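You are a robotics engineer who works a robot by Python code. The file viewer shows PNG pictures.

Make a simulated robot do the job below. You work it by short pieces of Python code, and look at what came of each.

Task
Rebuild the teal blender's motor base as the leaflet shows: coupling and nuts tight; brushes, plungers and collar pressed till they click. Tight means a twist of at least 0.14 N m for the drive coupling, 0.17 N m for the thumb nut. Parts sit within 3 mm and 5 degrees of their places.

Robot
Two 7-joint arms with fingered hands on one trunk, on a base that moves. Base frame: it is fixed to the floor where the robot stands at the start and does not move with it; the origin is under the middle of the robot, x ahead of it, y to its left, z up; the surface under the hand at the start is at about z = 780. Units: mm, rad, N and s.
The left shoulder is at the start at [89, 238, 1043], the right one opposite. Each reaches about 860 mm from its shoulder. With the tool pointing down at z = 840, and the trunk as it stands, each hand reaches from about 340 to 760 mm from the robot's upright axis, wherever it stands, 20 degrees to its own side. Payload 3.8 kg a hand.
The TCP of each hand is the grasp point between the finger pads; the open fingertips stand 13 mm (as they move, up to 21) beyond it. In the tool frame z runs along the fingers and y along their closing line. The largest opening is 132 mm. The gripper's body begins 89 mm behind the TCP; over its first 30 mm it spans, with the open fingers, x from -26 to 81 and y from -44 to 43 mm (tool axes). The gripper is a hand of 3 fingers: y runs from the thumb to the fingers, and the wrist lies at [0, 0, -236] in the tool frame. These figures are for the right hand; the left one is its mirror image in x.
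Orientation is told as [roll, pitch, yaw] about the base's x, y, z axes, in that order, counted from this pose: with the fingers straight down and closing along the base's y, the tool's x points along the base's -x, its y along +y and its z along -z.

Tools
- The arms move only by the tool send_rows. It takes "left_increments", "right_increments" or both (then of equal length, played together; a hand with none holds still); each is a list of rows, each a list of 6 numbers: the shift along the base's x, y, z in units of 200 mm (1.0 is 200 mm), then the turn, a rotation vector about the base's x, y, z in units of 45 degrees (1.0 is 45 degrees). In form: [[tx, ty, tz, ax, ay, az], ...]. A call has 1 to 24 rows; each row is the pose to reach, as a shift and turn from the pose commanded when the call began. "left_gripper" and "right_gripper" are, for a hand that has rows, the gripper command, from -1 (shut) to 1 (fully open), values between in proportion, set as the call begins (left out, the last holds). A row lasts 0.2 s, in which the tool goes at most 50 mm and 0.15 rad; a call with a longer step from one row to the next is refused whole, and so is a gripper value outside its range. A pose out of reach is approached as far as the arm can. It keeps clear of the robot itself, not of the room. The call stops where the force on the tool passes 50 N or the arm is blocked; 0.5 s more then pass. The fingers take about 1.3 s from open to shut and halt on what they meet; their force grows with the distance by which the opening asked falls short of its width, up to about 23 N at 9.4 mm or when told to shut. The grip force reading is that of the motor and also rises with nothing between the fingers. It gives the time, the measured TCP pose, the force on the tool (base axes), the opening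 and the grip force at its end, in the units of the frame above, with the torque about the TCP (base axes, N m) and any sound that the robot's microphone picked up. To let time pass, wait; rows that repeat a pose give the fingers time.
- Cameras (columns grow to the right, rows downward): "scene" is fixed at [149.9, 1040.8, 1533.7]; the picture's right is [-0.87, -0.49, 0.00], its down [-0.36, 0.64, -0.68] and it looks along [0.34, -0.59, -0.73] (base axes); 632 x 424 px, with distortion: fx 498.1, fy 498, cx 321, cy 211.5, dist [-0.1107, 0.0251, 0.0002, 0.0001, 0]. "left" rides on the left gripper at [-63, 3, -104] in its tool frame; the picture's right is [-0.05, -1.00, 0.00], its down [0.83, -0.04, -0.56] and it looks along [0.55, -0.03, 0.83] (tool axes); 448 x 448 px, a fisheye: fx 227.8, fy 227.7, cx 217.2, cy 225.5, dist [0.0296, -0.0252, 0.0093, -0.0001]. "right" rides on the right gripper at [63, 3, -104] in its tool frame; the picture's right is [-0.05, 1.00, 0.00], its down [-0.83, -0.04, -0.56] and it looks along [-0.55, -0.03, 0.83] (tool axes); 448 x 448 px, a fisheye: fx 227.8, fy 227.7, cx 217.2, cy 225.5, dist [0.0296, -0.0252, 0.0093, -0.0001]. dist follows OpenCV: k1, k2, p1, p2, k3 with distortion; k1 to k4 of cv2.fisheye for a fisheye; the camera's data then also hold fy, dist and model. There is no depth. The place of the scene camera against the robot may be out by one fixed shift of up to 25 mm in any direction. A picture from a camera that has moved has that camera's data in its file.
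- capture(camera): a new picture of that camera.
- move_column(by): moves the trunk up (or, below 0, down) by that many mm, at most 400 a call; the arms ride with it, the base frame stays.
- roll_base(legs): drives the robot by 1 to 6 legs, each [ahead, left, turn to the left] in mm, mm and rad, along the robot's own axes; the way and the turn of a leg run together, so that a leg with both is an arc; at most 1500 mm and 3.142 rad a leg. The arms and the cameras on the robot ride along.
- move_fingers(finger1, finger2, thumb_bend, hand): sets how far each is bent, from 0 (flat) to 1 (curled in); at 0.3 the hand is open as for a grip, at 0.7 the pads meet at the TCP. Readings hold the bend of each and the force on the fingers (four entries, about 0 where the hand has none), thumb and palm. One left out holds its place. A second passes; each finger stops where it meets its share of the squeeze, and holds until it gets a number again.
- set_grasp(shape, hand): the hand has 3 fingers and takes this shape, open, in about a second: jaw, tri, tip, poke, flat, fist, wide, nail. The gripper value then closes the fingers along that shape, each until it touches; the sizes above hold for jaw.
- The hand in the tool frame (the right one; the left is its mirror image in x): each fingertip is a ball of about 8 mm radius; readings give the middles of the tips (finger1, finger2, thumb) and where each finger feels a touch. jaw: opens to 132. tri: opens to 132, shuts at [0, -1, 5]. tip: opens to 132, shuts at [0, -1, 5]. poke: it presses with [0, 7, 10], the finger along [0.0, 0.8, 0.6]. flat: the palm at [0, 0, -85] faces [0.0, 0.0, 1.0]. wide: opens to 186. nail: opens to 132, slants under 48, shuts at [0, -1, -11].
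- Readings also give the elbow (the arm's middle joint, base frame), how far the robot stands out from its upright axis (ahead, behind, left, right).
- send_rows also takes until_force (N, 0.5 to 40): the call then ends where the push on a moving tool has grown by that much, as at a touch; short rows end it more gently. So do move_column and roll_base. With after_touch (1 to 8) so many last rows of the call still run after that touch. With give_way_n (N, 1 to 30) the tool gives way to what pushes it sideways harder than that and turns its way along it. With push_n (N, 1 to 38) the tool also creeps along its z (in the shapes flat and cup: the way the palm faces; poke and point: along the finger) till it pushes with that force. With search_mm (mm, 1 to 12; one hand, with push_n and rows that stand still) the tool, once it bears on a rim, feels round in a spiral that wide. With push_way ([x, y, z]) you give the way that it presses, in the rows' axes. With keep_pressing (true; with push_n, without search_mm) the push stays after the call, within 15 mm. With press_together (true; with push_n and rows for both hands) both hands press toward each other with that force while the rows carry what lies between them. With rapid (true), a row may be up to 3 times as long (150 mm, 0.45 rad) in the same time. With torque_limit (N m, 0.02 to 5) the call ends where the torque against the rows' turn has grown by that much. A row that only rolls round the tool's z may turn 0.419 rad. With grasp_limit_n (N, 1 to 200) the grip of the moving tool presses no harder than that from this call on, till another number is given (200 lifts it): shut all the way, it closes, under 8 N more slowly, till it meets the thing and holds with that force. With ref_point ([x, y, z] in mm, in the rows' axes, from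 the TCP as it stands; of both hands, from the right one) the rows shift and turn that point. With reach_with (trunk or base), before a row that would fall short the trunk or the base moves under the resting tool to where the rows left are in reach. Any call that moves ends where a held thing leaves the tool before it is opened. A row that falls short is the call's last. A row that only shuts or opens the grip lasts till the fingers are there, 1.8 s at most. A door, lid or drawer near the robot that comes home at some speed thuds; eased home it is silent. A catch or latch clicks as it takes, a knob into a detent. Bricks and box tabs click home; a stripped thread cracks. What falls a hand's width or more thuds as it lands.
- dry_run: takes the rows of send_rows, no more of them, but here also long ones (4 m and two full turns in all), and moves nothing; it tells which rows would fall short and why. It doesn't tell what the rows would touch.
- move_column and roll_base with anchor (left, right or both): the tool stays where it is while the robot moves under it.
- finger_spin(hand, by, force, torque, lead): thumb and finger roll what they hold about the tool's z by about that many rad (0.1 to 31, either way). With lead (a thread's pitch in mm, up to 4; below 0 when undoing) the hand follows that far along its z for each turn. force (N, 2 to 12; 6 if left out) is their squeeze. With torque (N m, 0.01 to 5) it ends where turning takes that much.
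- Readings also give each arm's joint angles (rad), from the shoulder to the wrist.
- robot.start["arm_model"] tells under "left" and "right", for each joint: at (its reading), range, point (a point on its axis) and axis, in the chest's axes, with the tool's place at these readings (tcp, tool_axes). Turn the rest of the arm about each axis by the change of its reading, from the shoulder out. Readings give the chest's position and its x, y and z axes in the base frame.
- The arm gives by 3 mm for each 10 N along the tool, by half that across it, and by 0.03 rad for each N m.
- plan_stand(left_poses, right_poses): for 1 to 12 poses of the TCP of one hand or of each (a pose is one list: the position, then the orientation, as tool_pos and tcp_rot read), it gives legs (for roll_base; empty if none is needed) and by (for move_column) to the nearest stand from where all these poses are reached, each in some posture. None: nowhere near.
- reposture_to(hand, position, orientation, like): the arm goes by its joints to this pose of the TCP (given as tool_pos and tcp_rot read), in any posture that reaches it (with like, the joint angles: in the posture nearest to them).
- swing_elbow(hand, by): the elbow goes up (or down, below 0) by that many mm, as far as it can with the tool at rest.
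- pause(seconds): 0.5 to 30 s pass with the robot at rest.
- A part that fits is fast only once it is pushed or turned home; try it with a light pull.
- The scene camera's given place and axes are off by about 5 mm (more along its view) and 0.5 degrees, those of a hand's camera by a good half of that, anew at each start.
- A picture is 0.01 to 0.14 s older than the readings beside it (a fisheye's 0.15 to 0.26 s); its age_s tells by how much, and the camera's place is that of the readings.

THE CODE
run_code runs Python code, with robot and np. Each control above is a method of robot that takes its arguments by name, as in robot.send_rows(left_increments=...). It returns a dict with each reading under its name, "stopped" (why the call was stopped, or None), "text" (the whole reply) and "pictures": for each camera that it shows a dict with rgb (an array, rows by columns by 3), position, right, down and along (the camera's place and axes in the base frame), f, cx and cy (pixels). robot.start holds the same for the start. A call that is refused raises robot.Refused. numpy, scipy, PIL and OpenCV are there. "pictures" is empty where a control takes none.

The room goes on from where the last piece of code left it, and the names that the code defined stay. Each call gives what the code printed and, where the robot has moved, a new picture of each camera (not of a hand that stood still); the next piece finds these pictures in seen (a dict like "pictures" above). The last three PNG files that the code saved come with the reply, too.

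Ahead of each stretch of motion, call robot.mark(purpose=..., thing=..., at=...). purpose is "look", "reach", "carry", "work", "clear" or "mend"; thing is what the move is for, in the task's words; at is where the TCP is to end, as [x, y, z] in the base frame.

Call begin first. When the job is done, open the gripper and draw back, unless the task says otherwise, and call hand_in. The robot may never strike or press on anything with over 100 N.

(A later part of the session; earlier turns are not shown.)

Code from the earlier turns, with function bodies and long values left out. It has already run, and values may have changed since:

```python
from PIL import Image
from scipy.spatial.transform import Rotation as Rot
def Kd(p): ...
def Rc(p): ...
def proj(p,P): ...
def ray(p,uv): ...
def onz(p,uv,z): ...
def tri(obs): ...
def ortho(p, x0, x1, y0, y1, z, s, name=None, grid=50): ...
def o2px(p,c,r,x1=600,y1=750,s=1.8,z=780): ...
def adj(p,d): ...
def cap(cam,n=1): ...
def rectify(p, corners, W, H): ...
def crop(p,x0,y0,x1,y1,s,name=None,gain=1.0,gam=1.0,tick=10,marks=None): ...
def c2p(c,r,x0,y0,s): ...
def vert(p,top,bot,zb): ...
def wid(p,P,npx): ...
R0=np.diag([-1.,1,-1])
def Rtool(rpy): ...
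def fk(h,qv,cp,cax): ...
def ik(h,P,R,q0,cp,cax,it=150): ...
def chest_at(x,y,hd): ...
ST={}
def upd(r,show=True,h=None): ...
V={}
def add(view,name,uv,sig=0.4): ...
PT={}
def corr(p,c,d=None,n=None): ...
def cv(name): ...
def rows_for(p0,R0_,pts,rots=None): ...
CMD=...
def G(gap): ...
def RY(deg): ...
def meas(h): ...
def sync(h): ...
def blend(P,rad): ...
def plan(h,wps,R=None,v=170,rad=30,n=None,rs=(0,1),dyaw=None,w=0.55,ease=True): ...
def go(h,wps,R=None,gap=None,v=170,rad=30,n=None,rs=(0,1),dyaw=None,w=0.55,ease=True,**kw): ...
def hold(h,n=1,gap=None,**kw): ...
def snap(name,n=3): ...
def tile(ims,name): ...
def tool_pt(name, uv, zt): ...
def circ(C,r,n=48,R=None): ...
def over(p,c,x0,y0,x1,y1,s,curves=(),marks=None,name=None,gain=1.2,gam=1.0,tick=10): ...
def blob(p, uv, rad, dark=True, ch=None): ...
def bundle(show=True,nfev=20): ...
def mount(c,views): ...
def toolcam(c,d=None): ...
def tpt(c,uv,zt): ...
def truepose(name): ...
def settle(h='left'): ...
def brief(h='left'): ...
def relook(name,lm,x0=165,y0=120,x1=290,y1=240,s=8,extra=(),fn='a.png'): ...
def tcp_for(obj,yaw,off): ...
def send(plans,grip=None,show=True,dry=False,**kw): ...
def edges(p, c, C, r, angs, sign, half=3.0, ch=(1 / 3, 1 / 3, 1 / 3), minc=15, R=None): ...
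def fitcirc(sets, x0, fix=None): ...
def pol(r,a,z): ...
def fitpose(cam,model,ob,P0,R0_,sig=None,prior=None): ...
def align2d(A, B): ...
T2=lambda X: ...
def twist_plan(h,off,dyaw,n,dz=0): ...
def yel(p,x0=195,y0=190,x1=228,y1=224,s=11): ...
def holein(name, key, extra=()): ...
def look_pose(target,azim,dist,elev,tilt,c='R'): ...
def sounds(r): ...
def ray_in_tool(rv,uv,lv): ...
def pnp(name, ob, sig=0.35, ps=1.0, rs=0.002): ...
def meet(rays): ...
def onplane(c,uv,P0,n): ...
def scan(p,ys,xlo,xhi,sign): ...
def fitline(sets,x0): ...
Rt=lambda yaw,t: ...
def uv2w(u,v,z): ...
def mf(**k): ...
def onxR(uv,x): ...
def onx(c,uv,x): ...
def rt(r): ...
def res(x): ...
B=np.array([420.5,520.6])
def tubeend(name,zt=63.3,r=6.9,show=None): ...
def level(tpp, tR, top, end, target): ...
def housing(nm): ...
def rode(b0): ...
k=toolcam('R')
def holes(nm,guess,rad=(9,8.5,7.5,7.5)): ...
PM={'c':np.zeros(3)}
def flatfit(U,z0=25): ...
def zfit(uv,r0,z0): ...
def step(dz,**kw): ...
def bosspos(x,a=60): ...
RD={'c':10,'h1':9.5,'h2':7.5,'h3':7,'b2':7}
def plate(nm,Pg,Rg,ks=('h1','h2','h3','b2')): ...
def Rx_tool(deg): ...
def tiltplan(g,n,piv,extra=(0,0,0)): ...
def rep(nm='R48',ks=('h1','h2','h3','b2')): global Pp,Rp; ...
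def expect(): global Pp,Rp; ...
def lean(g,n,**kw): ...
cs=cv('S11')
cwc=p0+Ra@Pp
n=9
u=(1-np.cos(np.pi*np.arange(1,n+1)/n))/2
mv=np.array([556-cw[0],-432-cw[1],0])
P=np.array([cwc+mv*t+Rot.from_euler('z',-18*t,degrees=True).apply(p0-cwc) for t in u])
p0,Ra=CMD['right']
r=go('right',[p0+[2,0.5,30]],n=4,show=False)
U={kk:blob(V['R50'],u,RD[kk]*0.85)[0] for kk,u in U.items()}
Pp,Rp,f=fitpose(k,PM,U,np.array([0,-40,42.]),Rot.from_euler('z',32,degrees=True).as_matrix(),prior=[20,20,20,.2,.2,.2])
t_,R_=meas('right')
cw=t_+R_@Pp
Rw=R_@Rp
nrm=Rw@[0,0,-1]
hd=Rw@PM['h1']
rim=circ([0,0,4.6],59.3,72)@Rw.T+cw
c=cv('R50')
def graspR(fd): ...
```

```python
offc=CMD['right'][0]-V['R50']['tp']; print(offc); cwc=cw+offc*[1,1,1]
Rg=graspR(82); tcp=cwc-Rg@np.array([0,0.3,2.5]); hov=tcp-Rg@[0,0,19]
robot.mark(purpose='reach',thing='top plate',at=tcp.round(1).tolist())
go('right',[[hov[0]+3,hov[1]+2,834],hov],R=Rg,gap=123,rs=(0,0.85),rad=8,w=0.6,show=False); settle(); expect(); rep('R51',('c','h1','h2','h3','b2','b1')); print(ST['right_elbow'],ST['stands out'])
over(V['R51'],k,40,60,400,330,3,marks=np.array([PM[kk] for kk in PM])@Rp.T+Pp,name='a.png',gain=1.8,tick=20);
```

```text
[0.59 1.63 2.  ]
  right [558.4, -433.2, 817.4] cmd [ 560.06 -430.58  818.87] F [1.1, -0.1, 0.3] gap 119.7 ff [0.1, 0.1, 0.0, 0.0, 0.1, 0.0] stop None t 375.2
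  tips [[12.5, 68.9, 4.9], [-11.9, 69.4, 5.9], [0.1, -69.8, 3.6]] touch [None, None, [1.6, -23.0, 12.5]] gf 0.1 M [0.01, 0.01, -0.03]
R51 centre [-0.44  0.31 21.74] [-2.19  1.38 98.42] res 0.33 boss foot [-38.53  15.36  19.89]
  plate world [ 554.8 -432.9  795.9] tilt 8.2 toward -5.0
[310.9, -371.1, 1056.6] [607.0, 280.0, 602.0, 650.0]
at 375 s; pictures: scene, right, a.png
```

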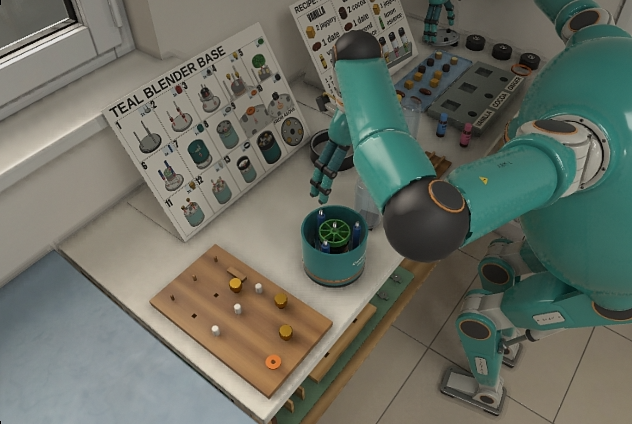

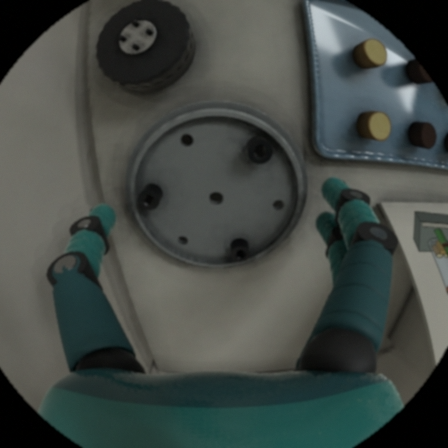

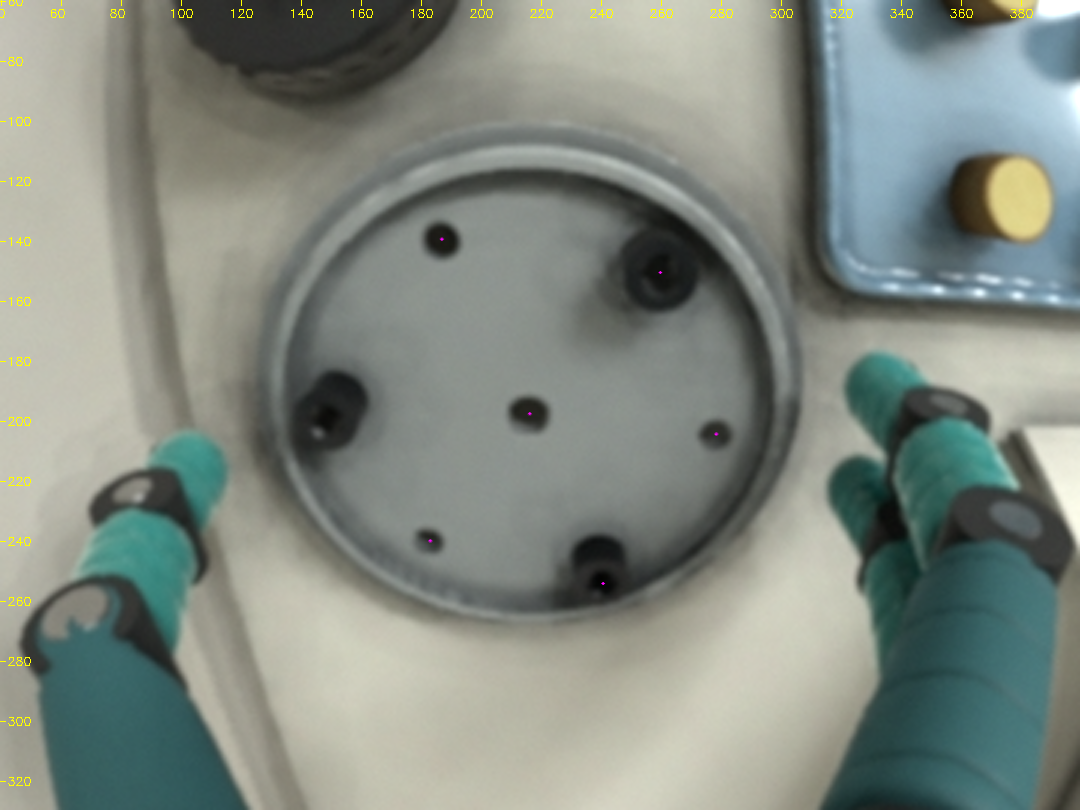

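```python
p0,Ra=CMD['right']; cwc=p0+Ra@Pp; Rw=Ra@Rp
r=go('right',[p0+Ra@np.array([-0.4,0.2,20.5])],v=25,until_force=2,show=False); settle(); expect(); rep('R52',('c','h1','h2','h3','b2','b1'))
```

```text
right [556.1, -431.9, 798.1] cmd [ 556.72 -430.57  798.64] F [0.1, 0.1, 0.2] gap 119.7 ff [0.0, 0.0, 0.0, 0.0, 0.0, 0.0] stop None t 377.2
  tips [[12.5, 68.9, 4.9], [-11.9, 69.4, 5.9], [0.1, -69.8, 3.6]] touch [None, None, [1.6, -23.0, 12.5]] gf 0.1 M [0.02, 0.0, 0.0]
R52 centre [1.3  0.15 2.02] [-2.14  1.56 98.33] res 0.4 boss foot [-36.76  15.26   0.14]
  plate world [ 554.5 -431.6  796.4] tilt 8.3 toward -7.0
at 377 s; pictures: scene, right
```

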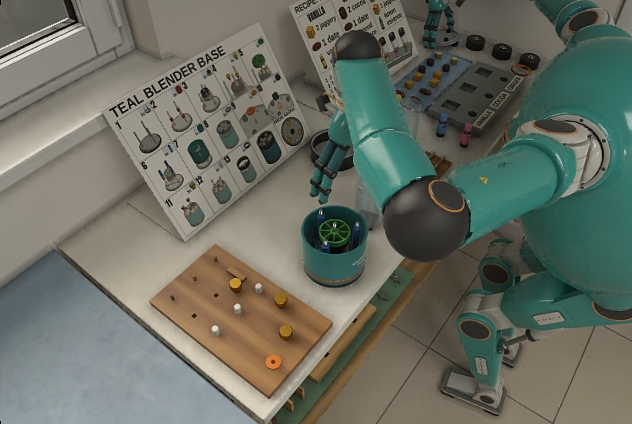

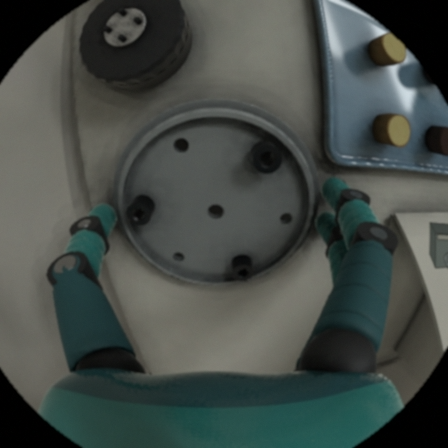

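```python
p0,Ra=CMD['right']; cwc=p0+Ra@Pp; Rw=Ra@Rp
r=go('right',[p0+Ra@np.array([1.0,0,2.2])],n=2,until_force=1.5,show=False); brief('right')
r=hold('right',4,gap=100,grasp_limit_n=14,show=False); print(r.get('right_mean force')); expect(); rep('R52',('c','h1','h2','h3','b2','b1'))
```

```text
right [554.8, -430.6, 797.0] cmd [ 555.34 -430.45  796.66] F [0.2, -0.4, 0.0] gap 119.7 ff [0.0, 0.5, 0.0, 0.0, 0.0, 0.1] stop stopped in row 2 (right hand): the force on the tool changed by as much as was asked; the commanded pose now lies on the row's line, as far along as the tool got t 378.6
[-0.26, -0.06, 1.77]
  right [554.5, -432.0, 797.2] cmd [ 555.34 -430.45  796.66] F [-1.0, 0.5, 2.8] gap 111.1 ff [7.2, 8.8, 0.0, 0.0, 13.8, 0.0] stop None t 379.9
  tips [[11.9, 63.3, 5.3], [-12.6, 63.8, 5.3], [-0.1, -67.3, 4.3]] touch [[11.2, 58.1, 5.3], [-12.7, 61.1, 6.8], [-1.0, -60.7, 3.6]] gf 14.0 M [0.15, -0.04, 0.08]
R52 centre [-1.18  0.02  1.12] [-2.31  1.64 97.69] res 0.44 boss foot [-39.07  15.54  -0.89]
  plate world [ 555.4 -432.1  795.9] tilt 8.2 toward -9.0
at 380 s; pictures: scene, right
```

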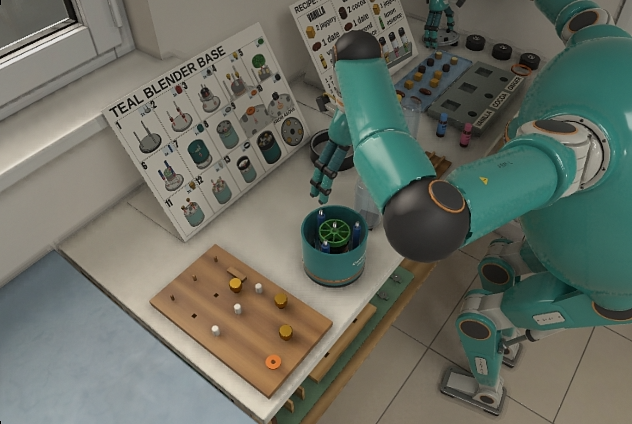

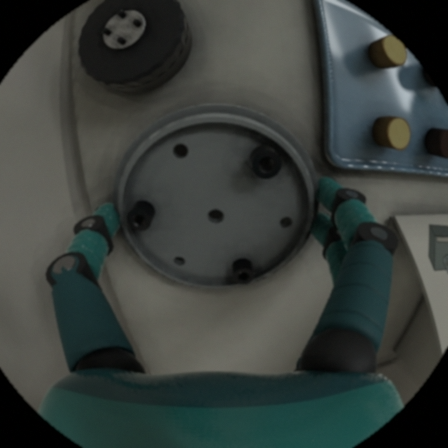

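```python
robot.mark(purpose='carry',thing='top plate',at=[420.5,520.6,891])
p0,Ra=CMD['right']
r=go('right',[p0+[3,3,26]],n=5,show=False); settle(); print(ST['right_mean force']); rep('R53',('c','h1','h2','h3','b2','b1'))
```

```text
[0.17, 0.31, -0.86]
  right [557.3, -429.5, 821.2] cmd [ 558.34 -427.45  822.66] F [-0.7, -0.1, -0.1] gap 111.0 ff [7.1, 6.8, 0.1, 0.0, 13.7, 0.0] stop None t 381.7
  tips [[11.9, 63.3, 5.3], [-11.6, 63.2, 5.7], [-0.1, -67.3, 4.3]] touch [[11.1, 58.0, 4.8], [-11.1, 57.8, 4.5], [-1.5, -61.0, 2.8]] gf 14.0 M [0.02, 0.0, 0.01]
R53 centre [-0.97 -0.19  0.73] [-2.17  3.32 97.62] res 1.16 boss foot [-38.83  15.31  -1.8 ]
  plate world [ 558.1 -429.8  820.3] tilt 8.2 toward -19.0
at 382 s; pictures: scene, right
```

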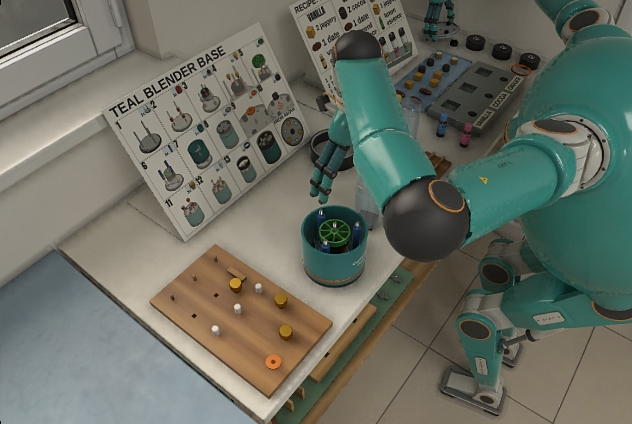

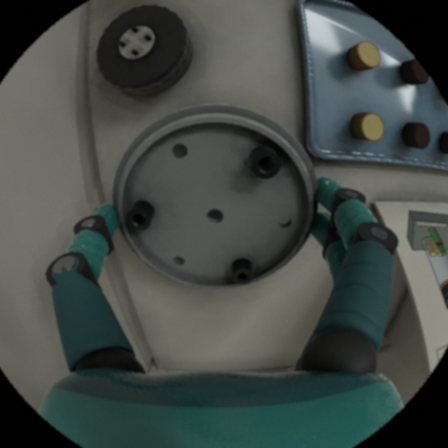

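```python
p0,Ra=CMD['right']
pr=plan('right',[[p0[0],p0[1]+8,880],[552,-400,945]],RY(0),v=130,rad=25,rs=(0.25,1))
pl=plan('left',[[400,628,950]],RY(0),n=len(pr[0]))
r=send({'right':pr,'left':pl},show=False); brief('right'); brief('left'); print(ST['right_elbow'])
if not r['stopped']:
    b0=np.array(ST['robot x, y, heading'])
    r=upd(robot.roll_base(legs=[[4,130,0]]),False); print(r['stopped'],r['robot x, y, heading']); rode(b0)
    settle(); rep('R54',('c','h1','h2','h3','b2','b1')); brief('left'); snap('L64'); snap('S13')
    over(V['R54'],k,100,90,330,300,4,marks=np.array([PM[kk] for kk in PM])@Rp.T+Pp,name='a.png',gain=1.8,tick=20);
    crop(V['S13'],430,20,490,60,12,name='b.png',gain=1.5,tick=5);
```

```text
right [551.1, -401.8, 944.0] cmd [ 552. -400.  945.] F [0.4, 0.2, -1.1] gap 111.0 ff [7.0, 6.8, 0.0, 0.1, 13.6, 0.1] stop None t 383.6
  left [405.8, 631.9, 949.6] cmd [400. 628. 950.] F [0.4, 0.1, 0.1] gap 130.7 ff [0.0, 0.0, 0.1, 0.0, 0.0, 0.1] stop None t 383.6
[259.6, -394.3, 1113.0]
None [46.8, 262.7, 0.002]
  right [553.9, -272.3, 945.4] cmd [ 558.33 -271.29  945.  ] F [0.7, -0.3, -0.5] gap 111.0 ff [7.0, 6.8, 0.0, 0.1, 13.6, 0.0] stop None t 385.7
  tips [[11.9, 63.3, 5.3], [-11.6, 63.2, 5.7], [-0.1, -67.3, 4.3]] touch [[11.1, 58.3, 4.7], [-10.7, 57.4, 4.4], [-1.7, -61.3, 3.0]] gf 14.1 M [0.0, 0.0, 0.01]
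R54 centre [ 2.36  0.79 -5.83] [ 1.57  9.64 96.23] res 6.27 boss foot [-35.13  17.19  -8.31]
  plate world [ 551.6 -271.5  951.3] tilt 10.2 toward -85.0
  left [407.6, 760.0, 949.4] cmd [405.31 756.56 950.  ] F [0.7, 0.0, 0.6] gap 130.7 ff [0.1, 0.1, 0.0, 0.0, 0.0, 0.1] stop None t 385.7
at 386 s; pictures: scene, right, left, a.png, b.png
```

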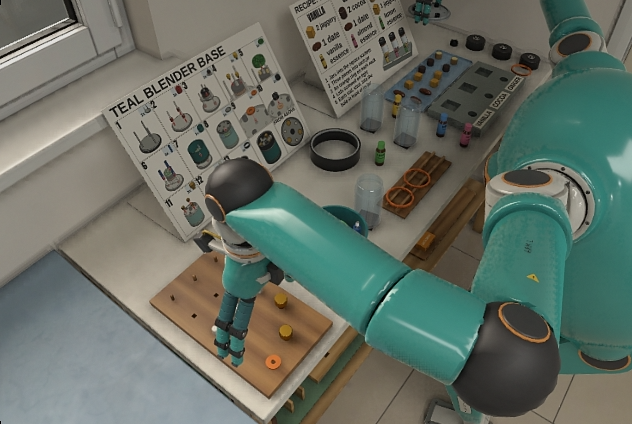

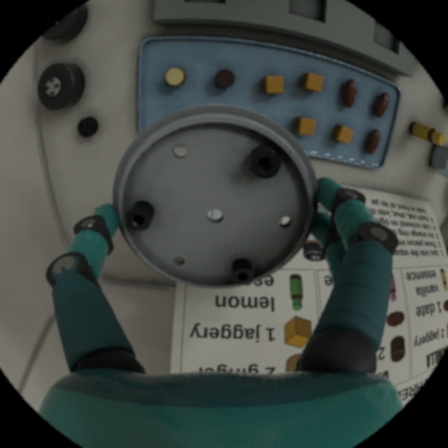

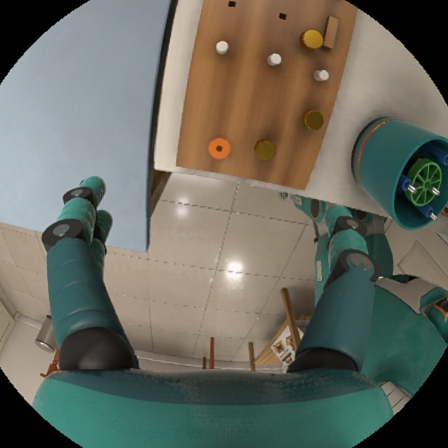

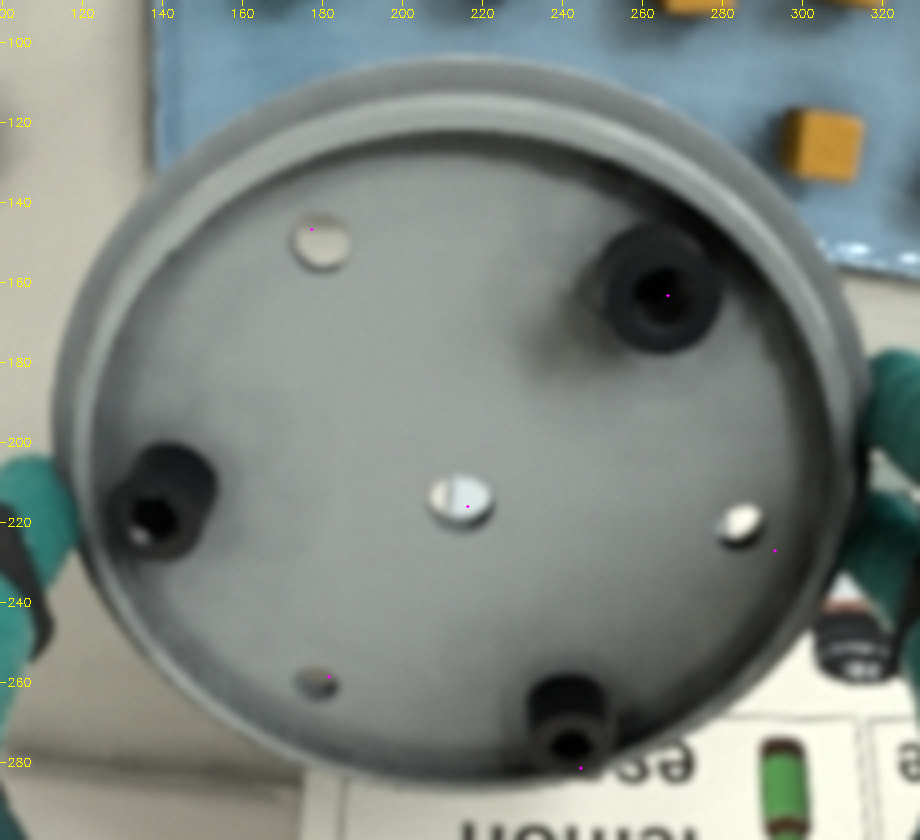

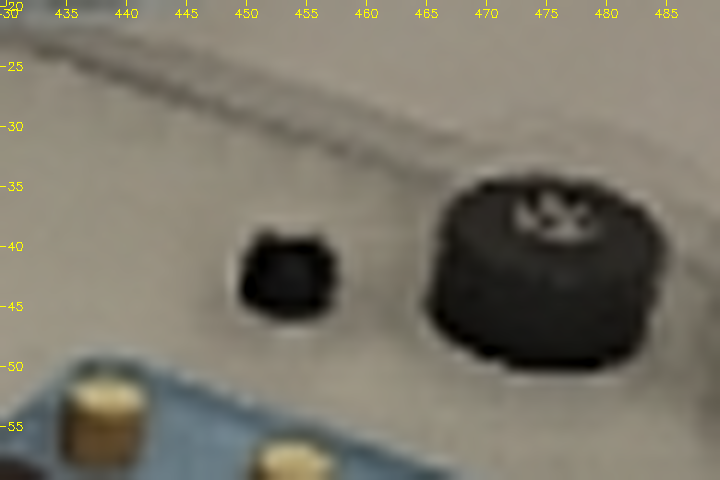

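```python
PM['b3']=np.array([-41,0,-10.3])
U={'c':(215.0,214.7),'h1':(284.6,221.0),'h2':(179.8,149.7),'h3':(178.4,260.1),'b2':(264.8,163.0),'b1':(241.9,275.9),'b3':(138.2,218.8)}
Pp,Rp,f=fitpose(k,PM,U,np.array([-1,0,1.]),Rot.from_euler('z',97.6,degrees=True).as_matrix(),prior=[20,20,20,.2,.2,.2]); print(Pp,Rot.from_matrix(Rp).as_euler('xyz',degrees=True),(f[:-6]*0.4).round(2))
# plate frame in the world at its place: z down, h1 on rod B
a=np.radians(96.5); Rplace=np.c_[[np.cos(a),np.sin(a),0],[np.sin(a),-np.cos(a),0],[0,0,-1]]
Rh=Rplace@Rp.T; print('hand',Rot.from_matrix(Rh@R0.T).as_euler('xyz',degrees=True))
hv=np.r_[B,910]-Rh@Pp; print(hv)
wl=tcp_for(PT['wash'],90,(0,1))
pr=plan('right',[[490,100,950],[440,440,945],[hv[0],hv[1],935],hv],Rh,v=220,rad=45,rs=(0.2,0.85))
pl=plan('left',[[*wl,905]],RY(90),n=len(pr[0]),rs=(0,0.8))
send({'right':pr,'left':pl},dry=True); print(len(pr[0]))
qv=np.array(ST['right_joint angles'])
for i in range(0,len(pr[0]),3):
    qv,e1,e2,pp,mg=ik('right',pr[0][i],Rot.from_rotvec(pr[1][i]).as_matrix()@CMD['right'][1],qv,np.array(ST['chest position']),ST['chest axes'],it=15)
print(qv.round(2),pp[3].round())
```

```text
[-1.24 -0.49  1.39] [-1.98  0.4  98.06] [-0.44  0.28 -0.2   0.04 -0.08  0.16  0.1   0.01  0.23  0.02  0.48 -0.12 -0.09 -0.41]
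hand [-0.12  2.01 14.57]
[419.22 520.77 911.43]
every row is in reach
left fingertips at the last pose, as now bent (base frame): [[333.0, 773.0, 900.0], [333.0, 749.0, 900.0], [482.0, 761.0, 901.0]]
right fingertips at the last pose, as now bent (base frame): [[388.0, 578.0, 907.0], [411.0, 584.0, 906.0], [432.0, 455.0, 907.0]]
25
[ 2.29 -0.08 -1.11  0.97  1.6  -1.74 -0.28] [ 390.  231. 1100.]
at 386 s; pictures: scene
```

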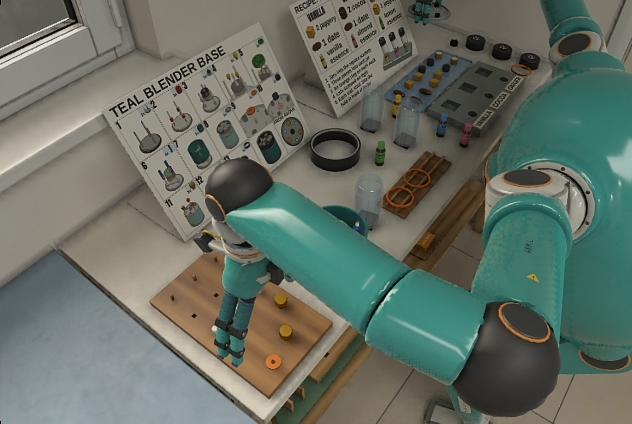

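```python
r=upd(robot.set_grasp(shape='nail',hand='left'),False)
Rh=Rot.from_euler('xyz',[-0.1,1.1,14.57],degrees=True).as_matrix()@R0
hv=np.r_[B,910]-Rh@Pp
pr=plan('right',[[490,100,950],[440,440,945],[hv[0],hv[1],935],hv],Rh,n=24,rad=45,rs=(0.2,0.85))
pl=plan('left',[[*wl,905]],RY(90),n=24,rs=(0,0.8))
r=send({'right':pr,'left':pl},grip={'left':G(37)},show=False); brief('right'); brief('left')
settle(); snap('R55',6); snap('L65',4); snap('S14',4); print(V['R55']['tp'],ST['left_fingertips'])
Lm=np.array([PT[kk] for kk in ['At','Bt','Ct','ntop']])
over(V['R55'],cv('R55'),100,90,330,300,4,marks=Lm,name='a.png',gain=1.5,tick=20);
u=proj(cv('L65'),PT['ntop'])[0].astype(int); print(u)
over(V['L65'],cv('L65'),u[0]-70,u[1]-70,u[0]+70,min(u[1]+40,448),7,marks=Lm,name='b.png',gain=1.4);
```

```text
right [414.7, 519.4, 911.0] cmd [419.2  520.77 911.42] F [-0.2, -0.4, -1.4] gap 110.8 ff [6.8, 6.7, 0.0, 0.1, 13.3, 0.1] stop None t 391.8
  left [406.1, 761.0, 905.4] cmd [404.22 757.85 905.  ] F [0.6, -0.6, 0.2] gap 37.7 ff [0.1, 0.0, 0.1, 0.0, 0.0, 0.1] stop None t 391.8
[414.9 519.3 911.2] [[-12.0, 26.1, -10.4], [12.0, 27.0, -11.6], [-0.2, -28.0, -12.4]]
[219 368]
at 392 s; pictures: scene, right, left, a.png, b.png
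```

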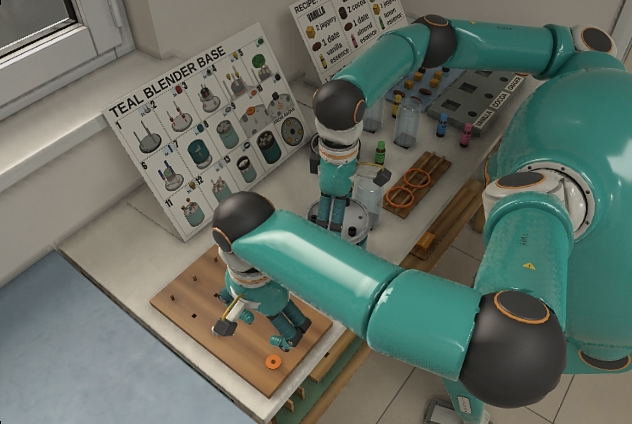

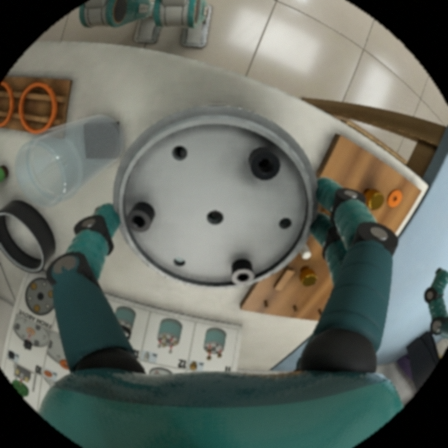

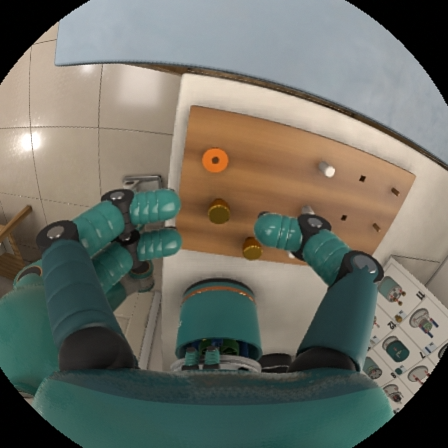

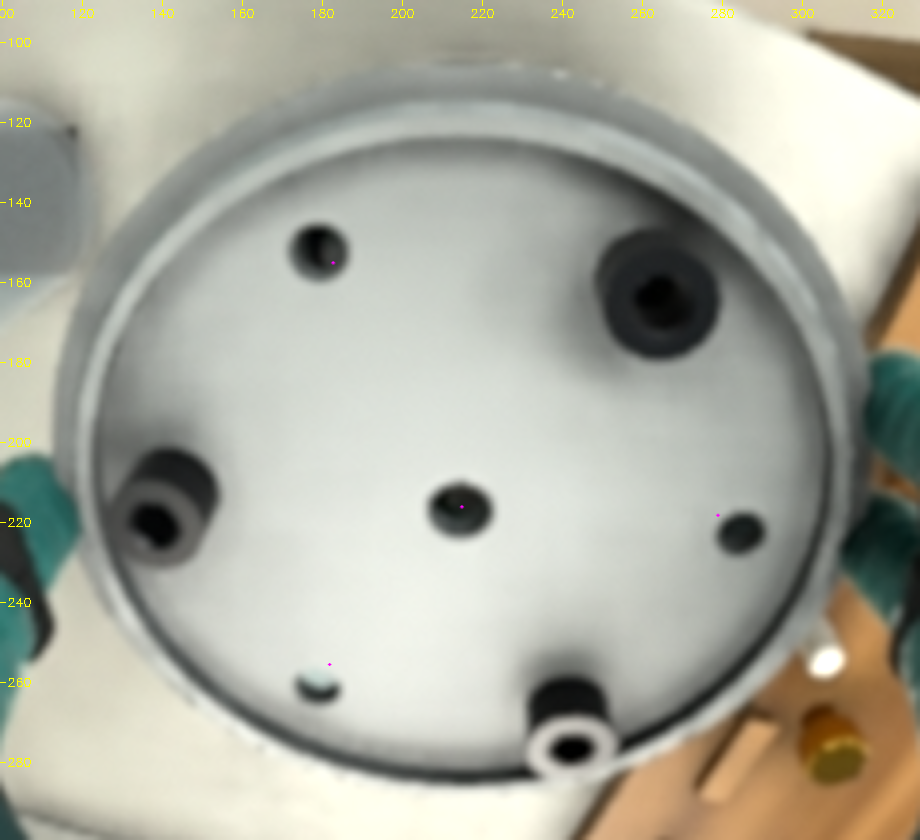

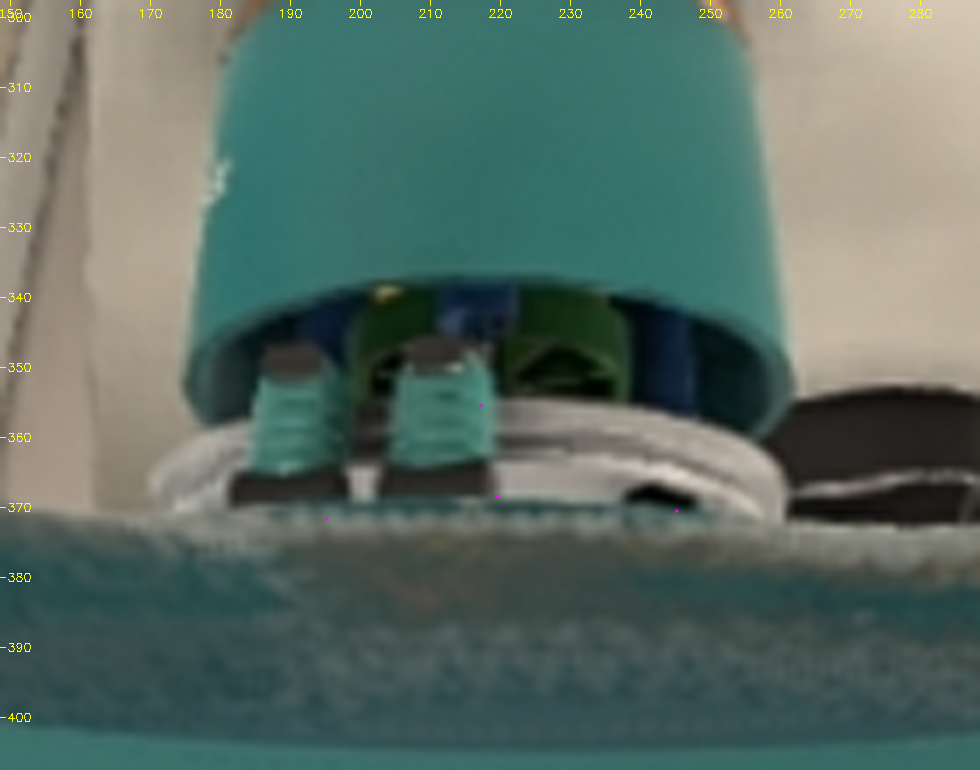

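```python
p=V['R55']; U={'c':(214.7,216.8),'h1':(284.5,222.5),'h2':(179.2,152.2),'b2':(264.8,164.5),'b1':(242.2,276.5),'b3':(138.0,220.8)}
U={kk:blob(p,u,{'c':11,'h1':9,'h2':10}.get(kk,7.5))[0] for kk,u in U.items()}; U['h3']=np.array([178.9,260.9]); print(U)
Pp,Rp,f=fitpose(k,PM,U,Pp,Rp,prior=[20,20,20,.2,.2,.2]); print(Pp,Rot.from_matrix(Rp).as_euler('xyz',degrees=True),(f[:-6]*0.4).round(2))
ks=['nut1','nut3','wh1','wash','tc1','tc2','r3','r4','o1','o2']; Lt=np.array([PT[kk] for kk in ks]); print(dict(zip(ks,proj(cv('R55'),Lt).round(1).tolist())))
over(p,cv('R55'),285,120,435,300,5,marks=Lt,name='a.png',gain=1.4);
over(p,cv('R55'),0,60,130,160,7,marks=Lt,name='b.png',gain=1.4);
ks2=['nut2','nut3','wash','wh3','tc1','tc2']; Lt2=np.array([PT[kk] for kk in ks2]); print(dict(zip(ks2,proj(cv('L65'),Lt2).round(1).tolist())))
over(V['L65'],cv('L65'),165,95,345,270,5,marks=Lt2,name='c.png',gain=1.3);
```

```text
{'c': array([214.71, 217.02]), 'h1': array([284.97, 222.98]), 'h2': array([179.37, 152.3 ]), 'b2': array([264.97, 164.99]), 'b1': array([242.67, 276.92]), 'b3': array([138.35, 220.68]), 'h3': array([178.9, 260.9])}
[-2.04 -0.43  0.76] [-1.22  0.91 97.69] [ 0.03 -0.25 -0.11 -0.26 -0.09 -0.25 -0.03  0.44  0.03  0.17 -0.04 -0.15  0.23  0.29]
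{'nut1': [308.3, 280.1], 'nut3': [375.6, 201.2], 'wh1': [305.9, 255.0], 'wash': [394.1, 198.5], 'tc1': [420.7, 190.6], 'tc2': [339.9, 135.1], 'r3': [70.7, 80.9], 'r4': [63.2, 138.5], 'o1': [35.6, 108.9], 'o2': [-2.5, 104.9]}
{'nut2': [253.1, 253.2], 'nut3': [219.5, 215.0], 'wash': [215.8, 160.5], 'wh3': [330.1, 172.1], 'tc1': [191.2, 105.8], 'tc2': [173.8, 247.9]}
at 392 s; pictures: a.png, b.png, c.png
```

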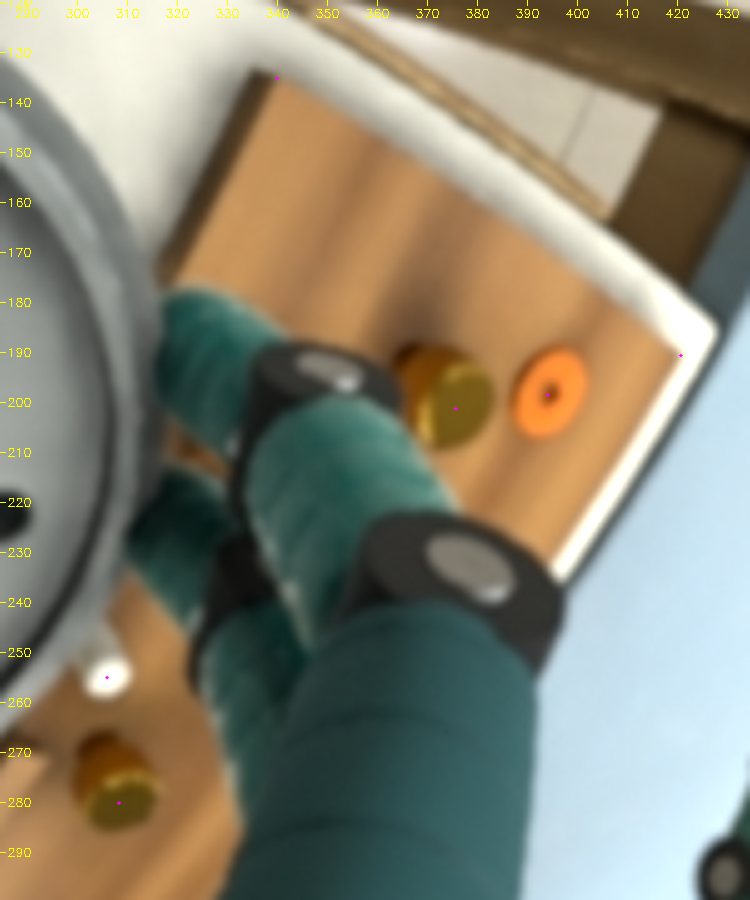

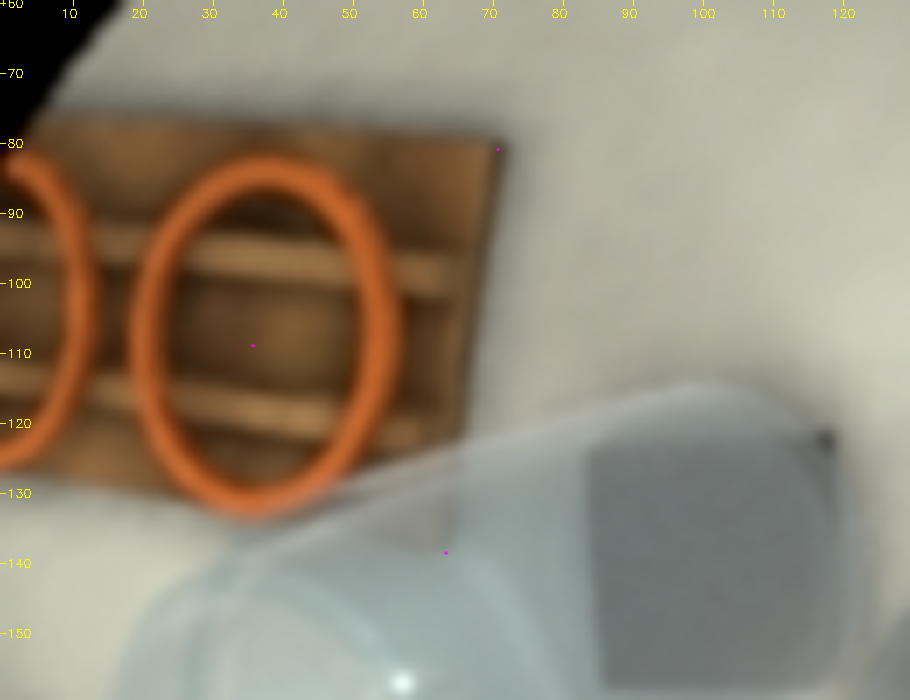

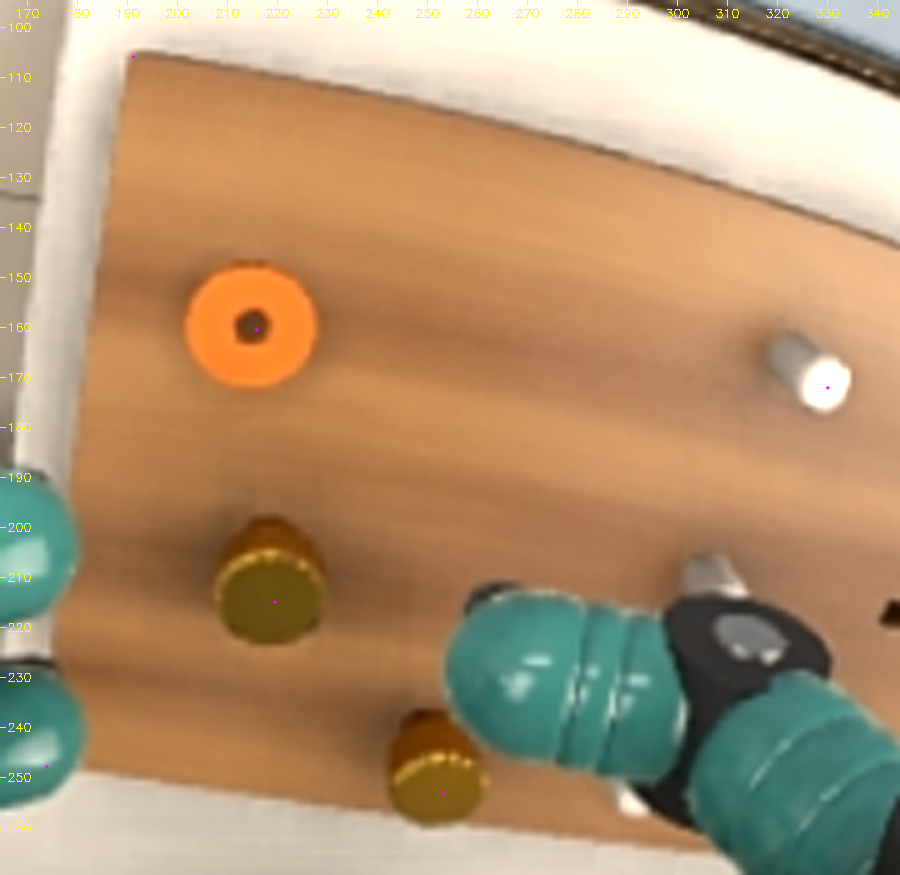

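```python
tpp,tR=pnp('R55',{'nut1':(308.8,280.2),'nut3':(376.0,200.7),'wh1':(306.2,255.0),'wash':(394.7,198.1),'tc1':(421.3,190.3),'r3':(71.3,79.8),'r4':(64.2,137.8)},sig=0.5,ps=1.5)
cw=tpp+tR@Pp; Rw=tR@Rp; nrm=Rw@[0,0,-1]; print(cw,'tilt',np.degrees(np.arccos(nrm[2])),'toward',np.degrees(np.arctan2(nrm[1],nrm[0])))
Hs=np.array([cw+Rw@(PM[kk]+[0,0,4]) for kk in ('h1','h2','h3','c')]); Ts=np.array([PT[kk] for kk in ('Bt','Ct','At','ntop')]); print((Ts-Hs).round(2),align2d(Hs,Ts))
pnp('L65',{'wash':(214.8,159.6),'nut3':(218.7,214.0),'nut2':(252.3,252.3),'wh3':(329.7,171.5),'tc1':(190.4,104.8)},sig=0.4,ps=1.5)
c=cv('L65')
over(V['L65'],c,160,325,275,378,9,[circ([*B,883.4],59.3,72),circ([0,0,0],59.3,72)@Rw.T+cw,circ([0,0,4.6],59.3,72)@Rw.T+cw],marks=Ts,name='a.png',gain=1.5);
```

```text
R55 pnp [ 0.76 -0.36  0.15] [-0.07  0.    0.03] [-0.  -0.4  0.2  0.2  0.3 -0.3 -0.1  0.1 -0.2  0.1  0.   0.3 -0.5 -0. ]
[416.77 519.21 909.53] tilt 0.8887240520156106 toward -71.15553151790796
[[ 3.53  1.24 -8.48]
 [ 3.86  1.25 -7.67]
 [ 3.92  1.3  -7.52]
 [ 4.14  1.42 -5.38]] (np.float64(0.18490309368681254), array([3.86, 1.3 ]))
L65 pnp [ 0.79 -0.72  0.1 ] [-0.04  0.    0.05] [ 0.2 -0.  -0.   0.1  0.1  0.2 -0.2 -0.3 -0.   0.1]
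at 392 s; pictures: a.png
```

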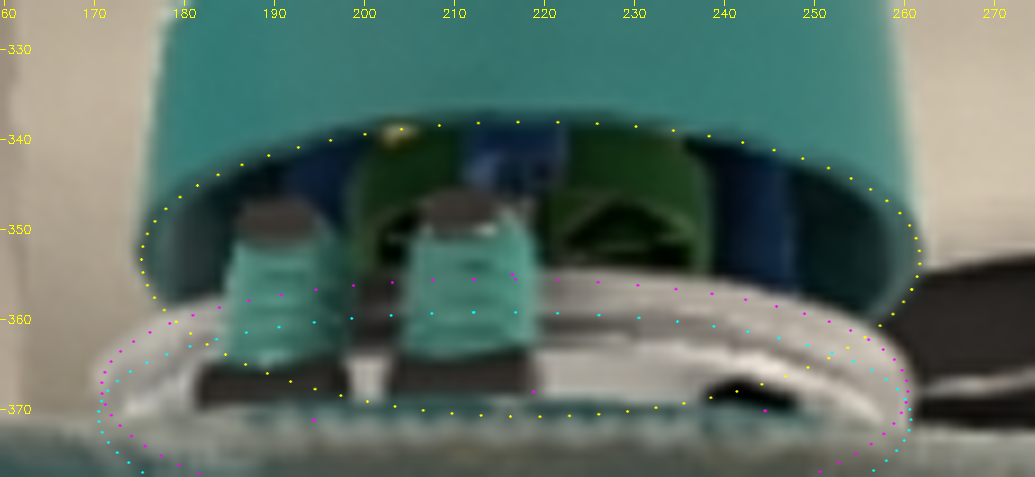

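```python
p0,Ra=CMD['right']; q=p0[:2]+[3.9,1.3]; Rn=Rot.from_euler('z',0.18,degrees=True).as_matrix()@Ra
go('right',[[*q,p0[2]-2]],R=Rn,n=3,show=False); brief('right')
r=go('right',[[*q,886]],v=22,until_force=3,show=False); brief('right')
settle(); snap('R56',4); snap('L66',4); print(ST['right_mean force'],ST['right_fingertips'],ST.get('right_touch'))
crop(V['R56'],100,90,330,300,4,name='a.png',gain=1.3,tick=20);
crop(V['L66'],160,325,275,378,9,name='b.png',gain=1.5);
```

```text
right [420.1, 521.8, 908.0] cmd [423.1  522.07 909.42] F [0.6, 0.1, -1.4] gap 110.3 ff [6.8, 6.6, 0.0, 0.0, 13.1, 0.0] stop None t 393.2
  right [419.3, 520.6, 888.7] cmd [419.3 520.6 888.7] F [0.2, 0.0, 0.6] gap 109.9 ff [6.8, 6.6, 0.1, 0.0, 12.8, 0.0] stop stopped in row 7 (right hand): the force on the tool changed by as much as was asked; the commanded pose now lies on the row's line, as far along as the tool got t 395.2
[0.0, 0.45, 0.06] [[11.9, 63.3, 5.3], [-11.6, 63.2, 5.7], [-0.1, -67.3, 4.3]] [[10.9, 57.3, 5.1], [-11.3, 57.8, 5.3], [-0.9, -60.9, 2.8]]
at 396 s; pictures: scene, right, a.png, b.png
```

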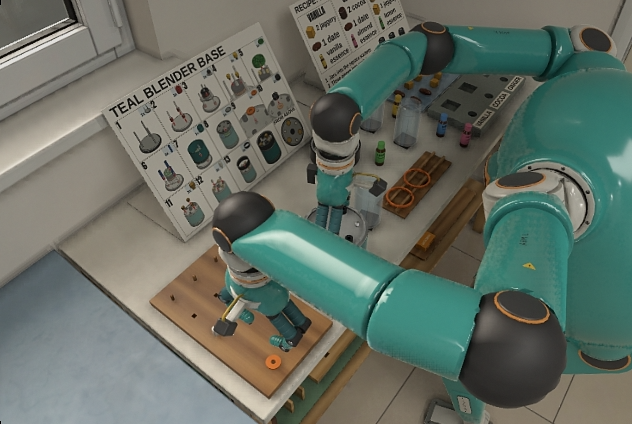

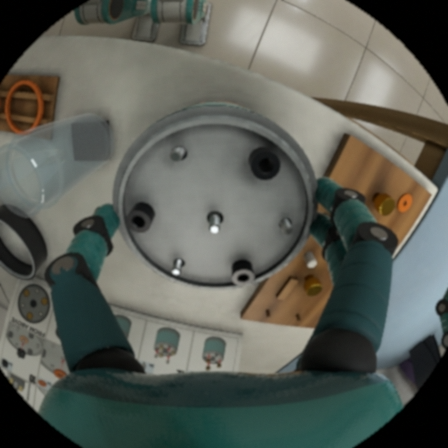

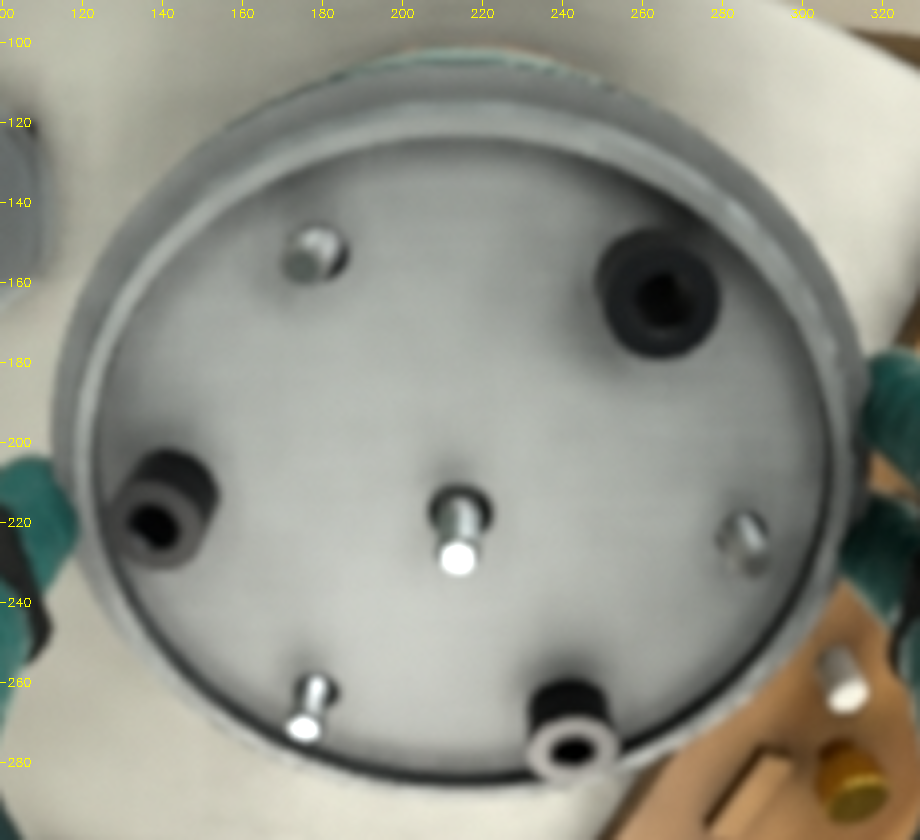

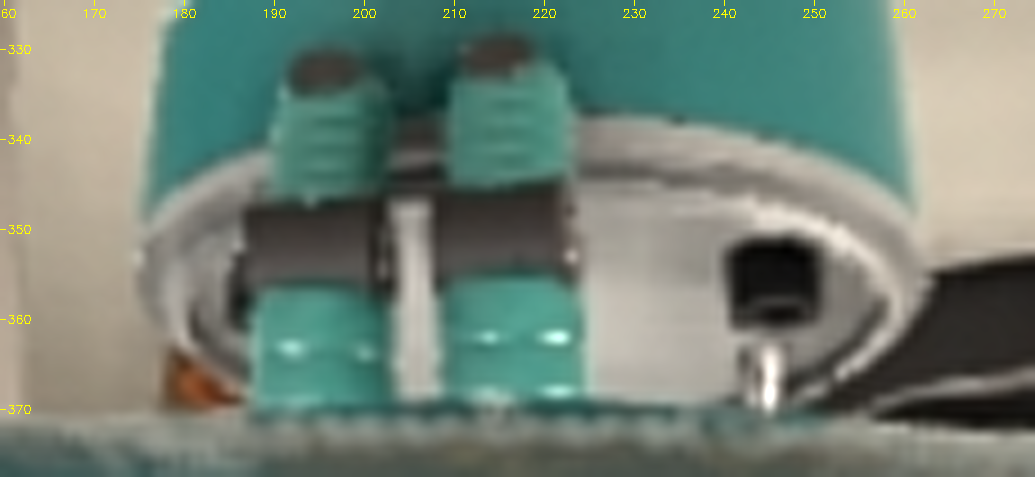

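```python
snap('S15',3); snap('R57',3); snap('L67',3)
Image.fromarray(V['S15']['rgb']).resize((1264,848),Image.BICUBIC).save('s.png')
Image.fromarray(np.hstack([V['L67']['rgb'],V['R57']['rgb']])).resize((1792,896),Image.BICUBIC).save('h.png')
```

```text
at 396 s; pictures: s.png, h.png
```

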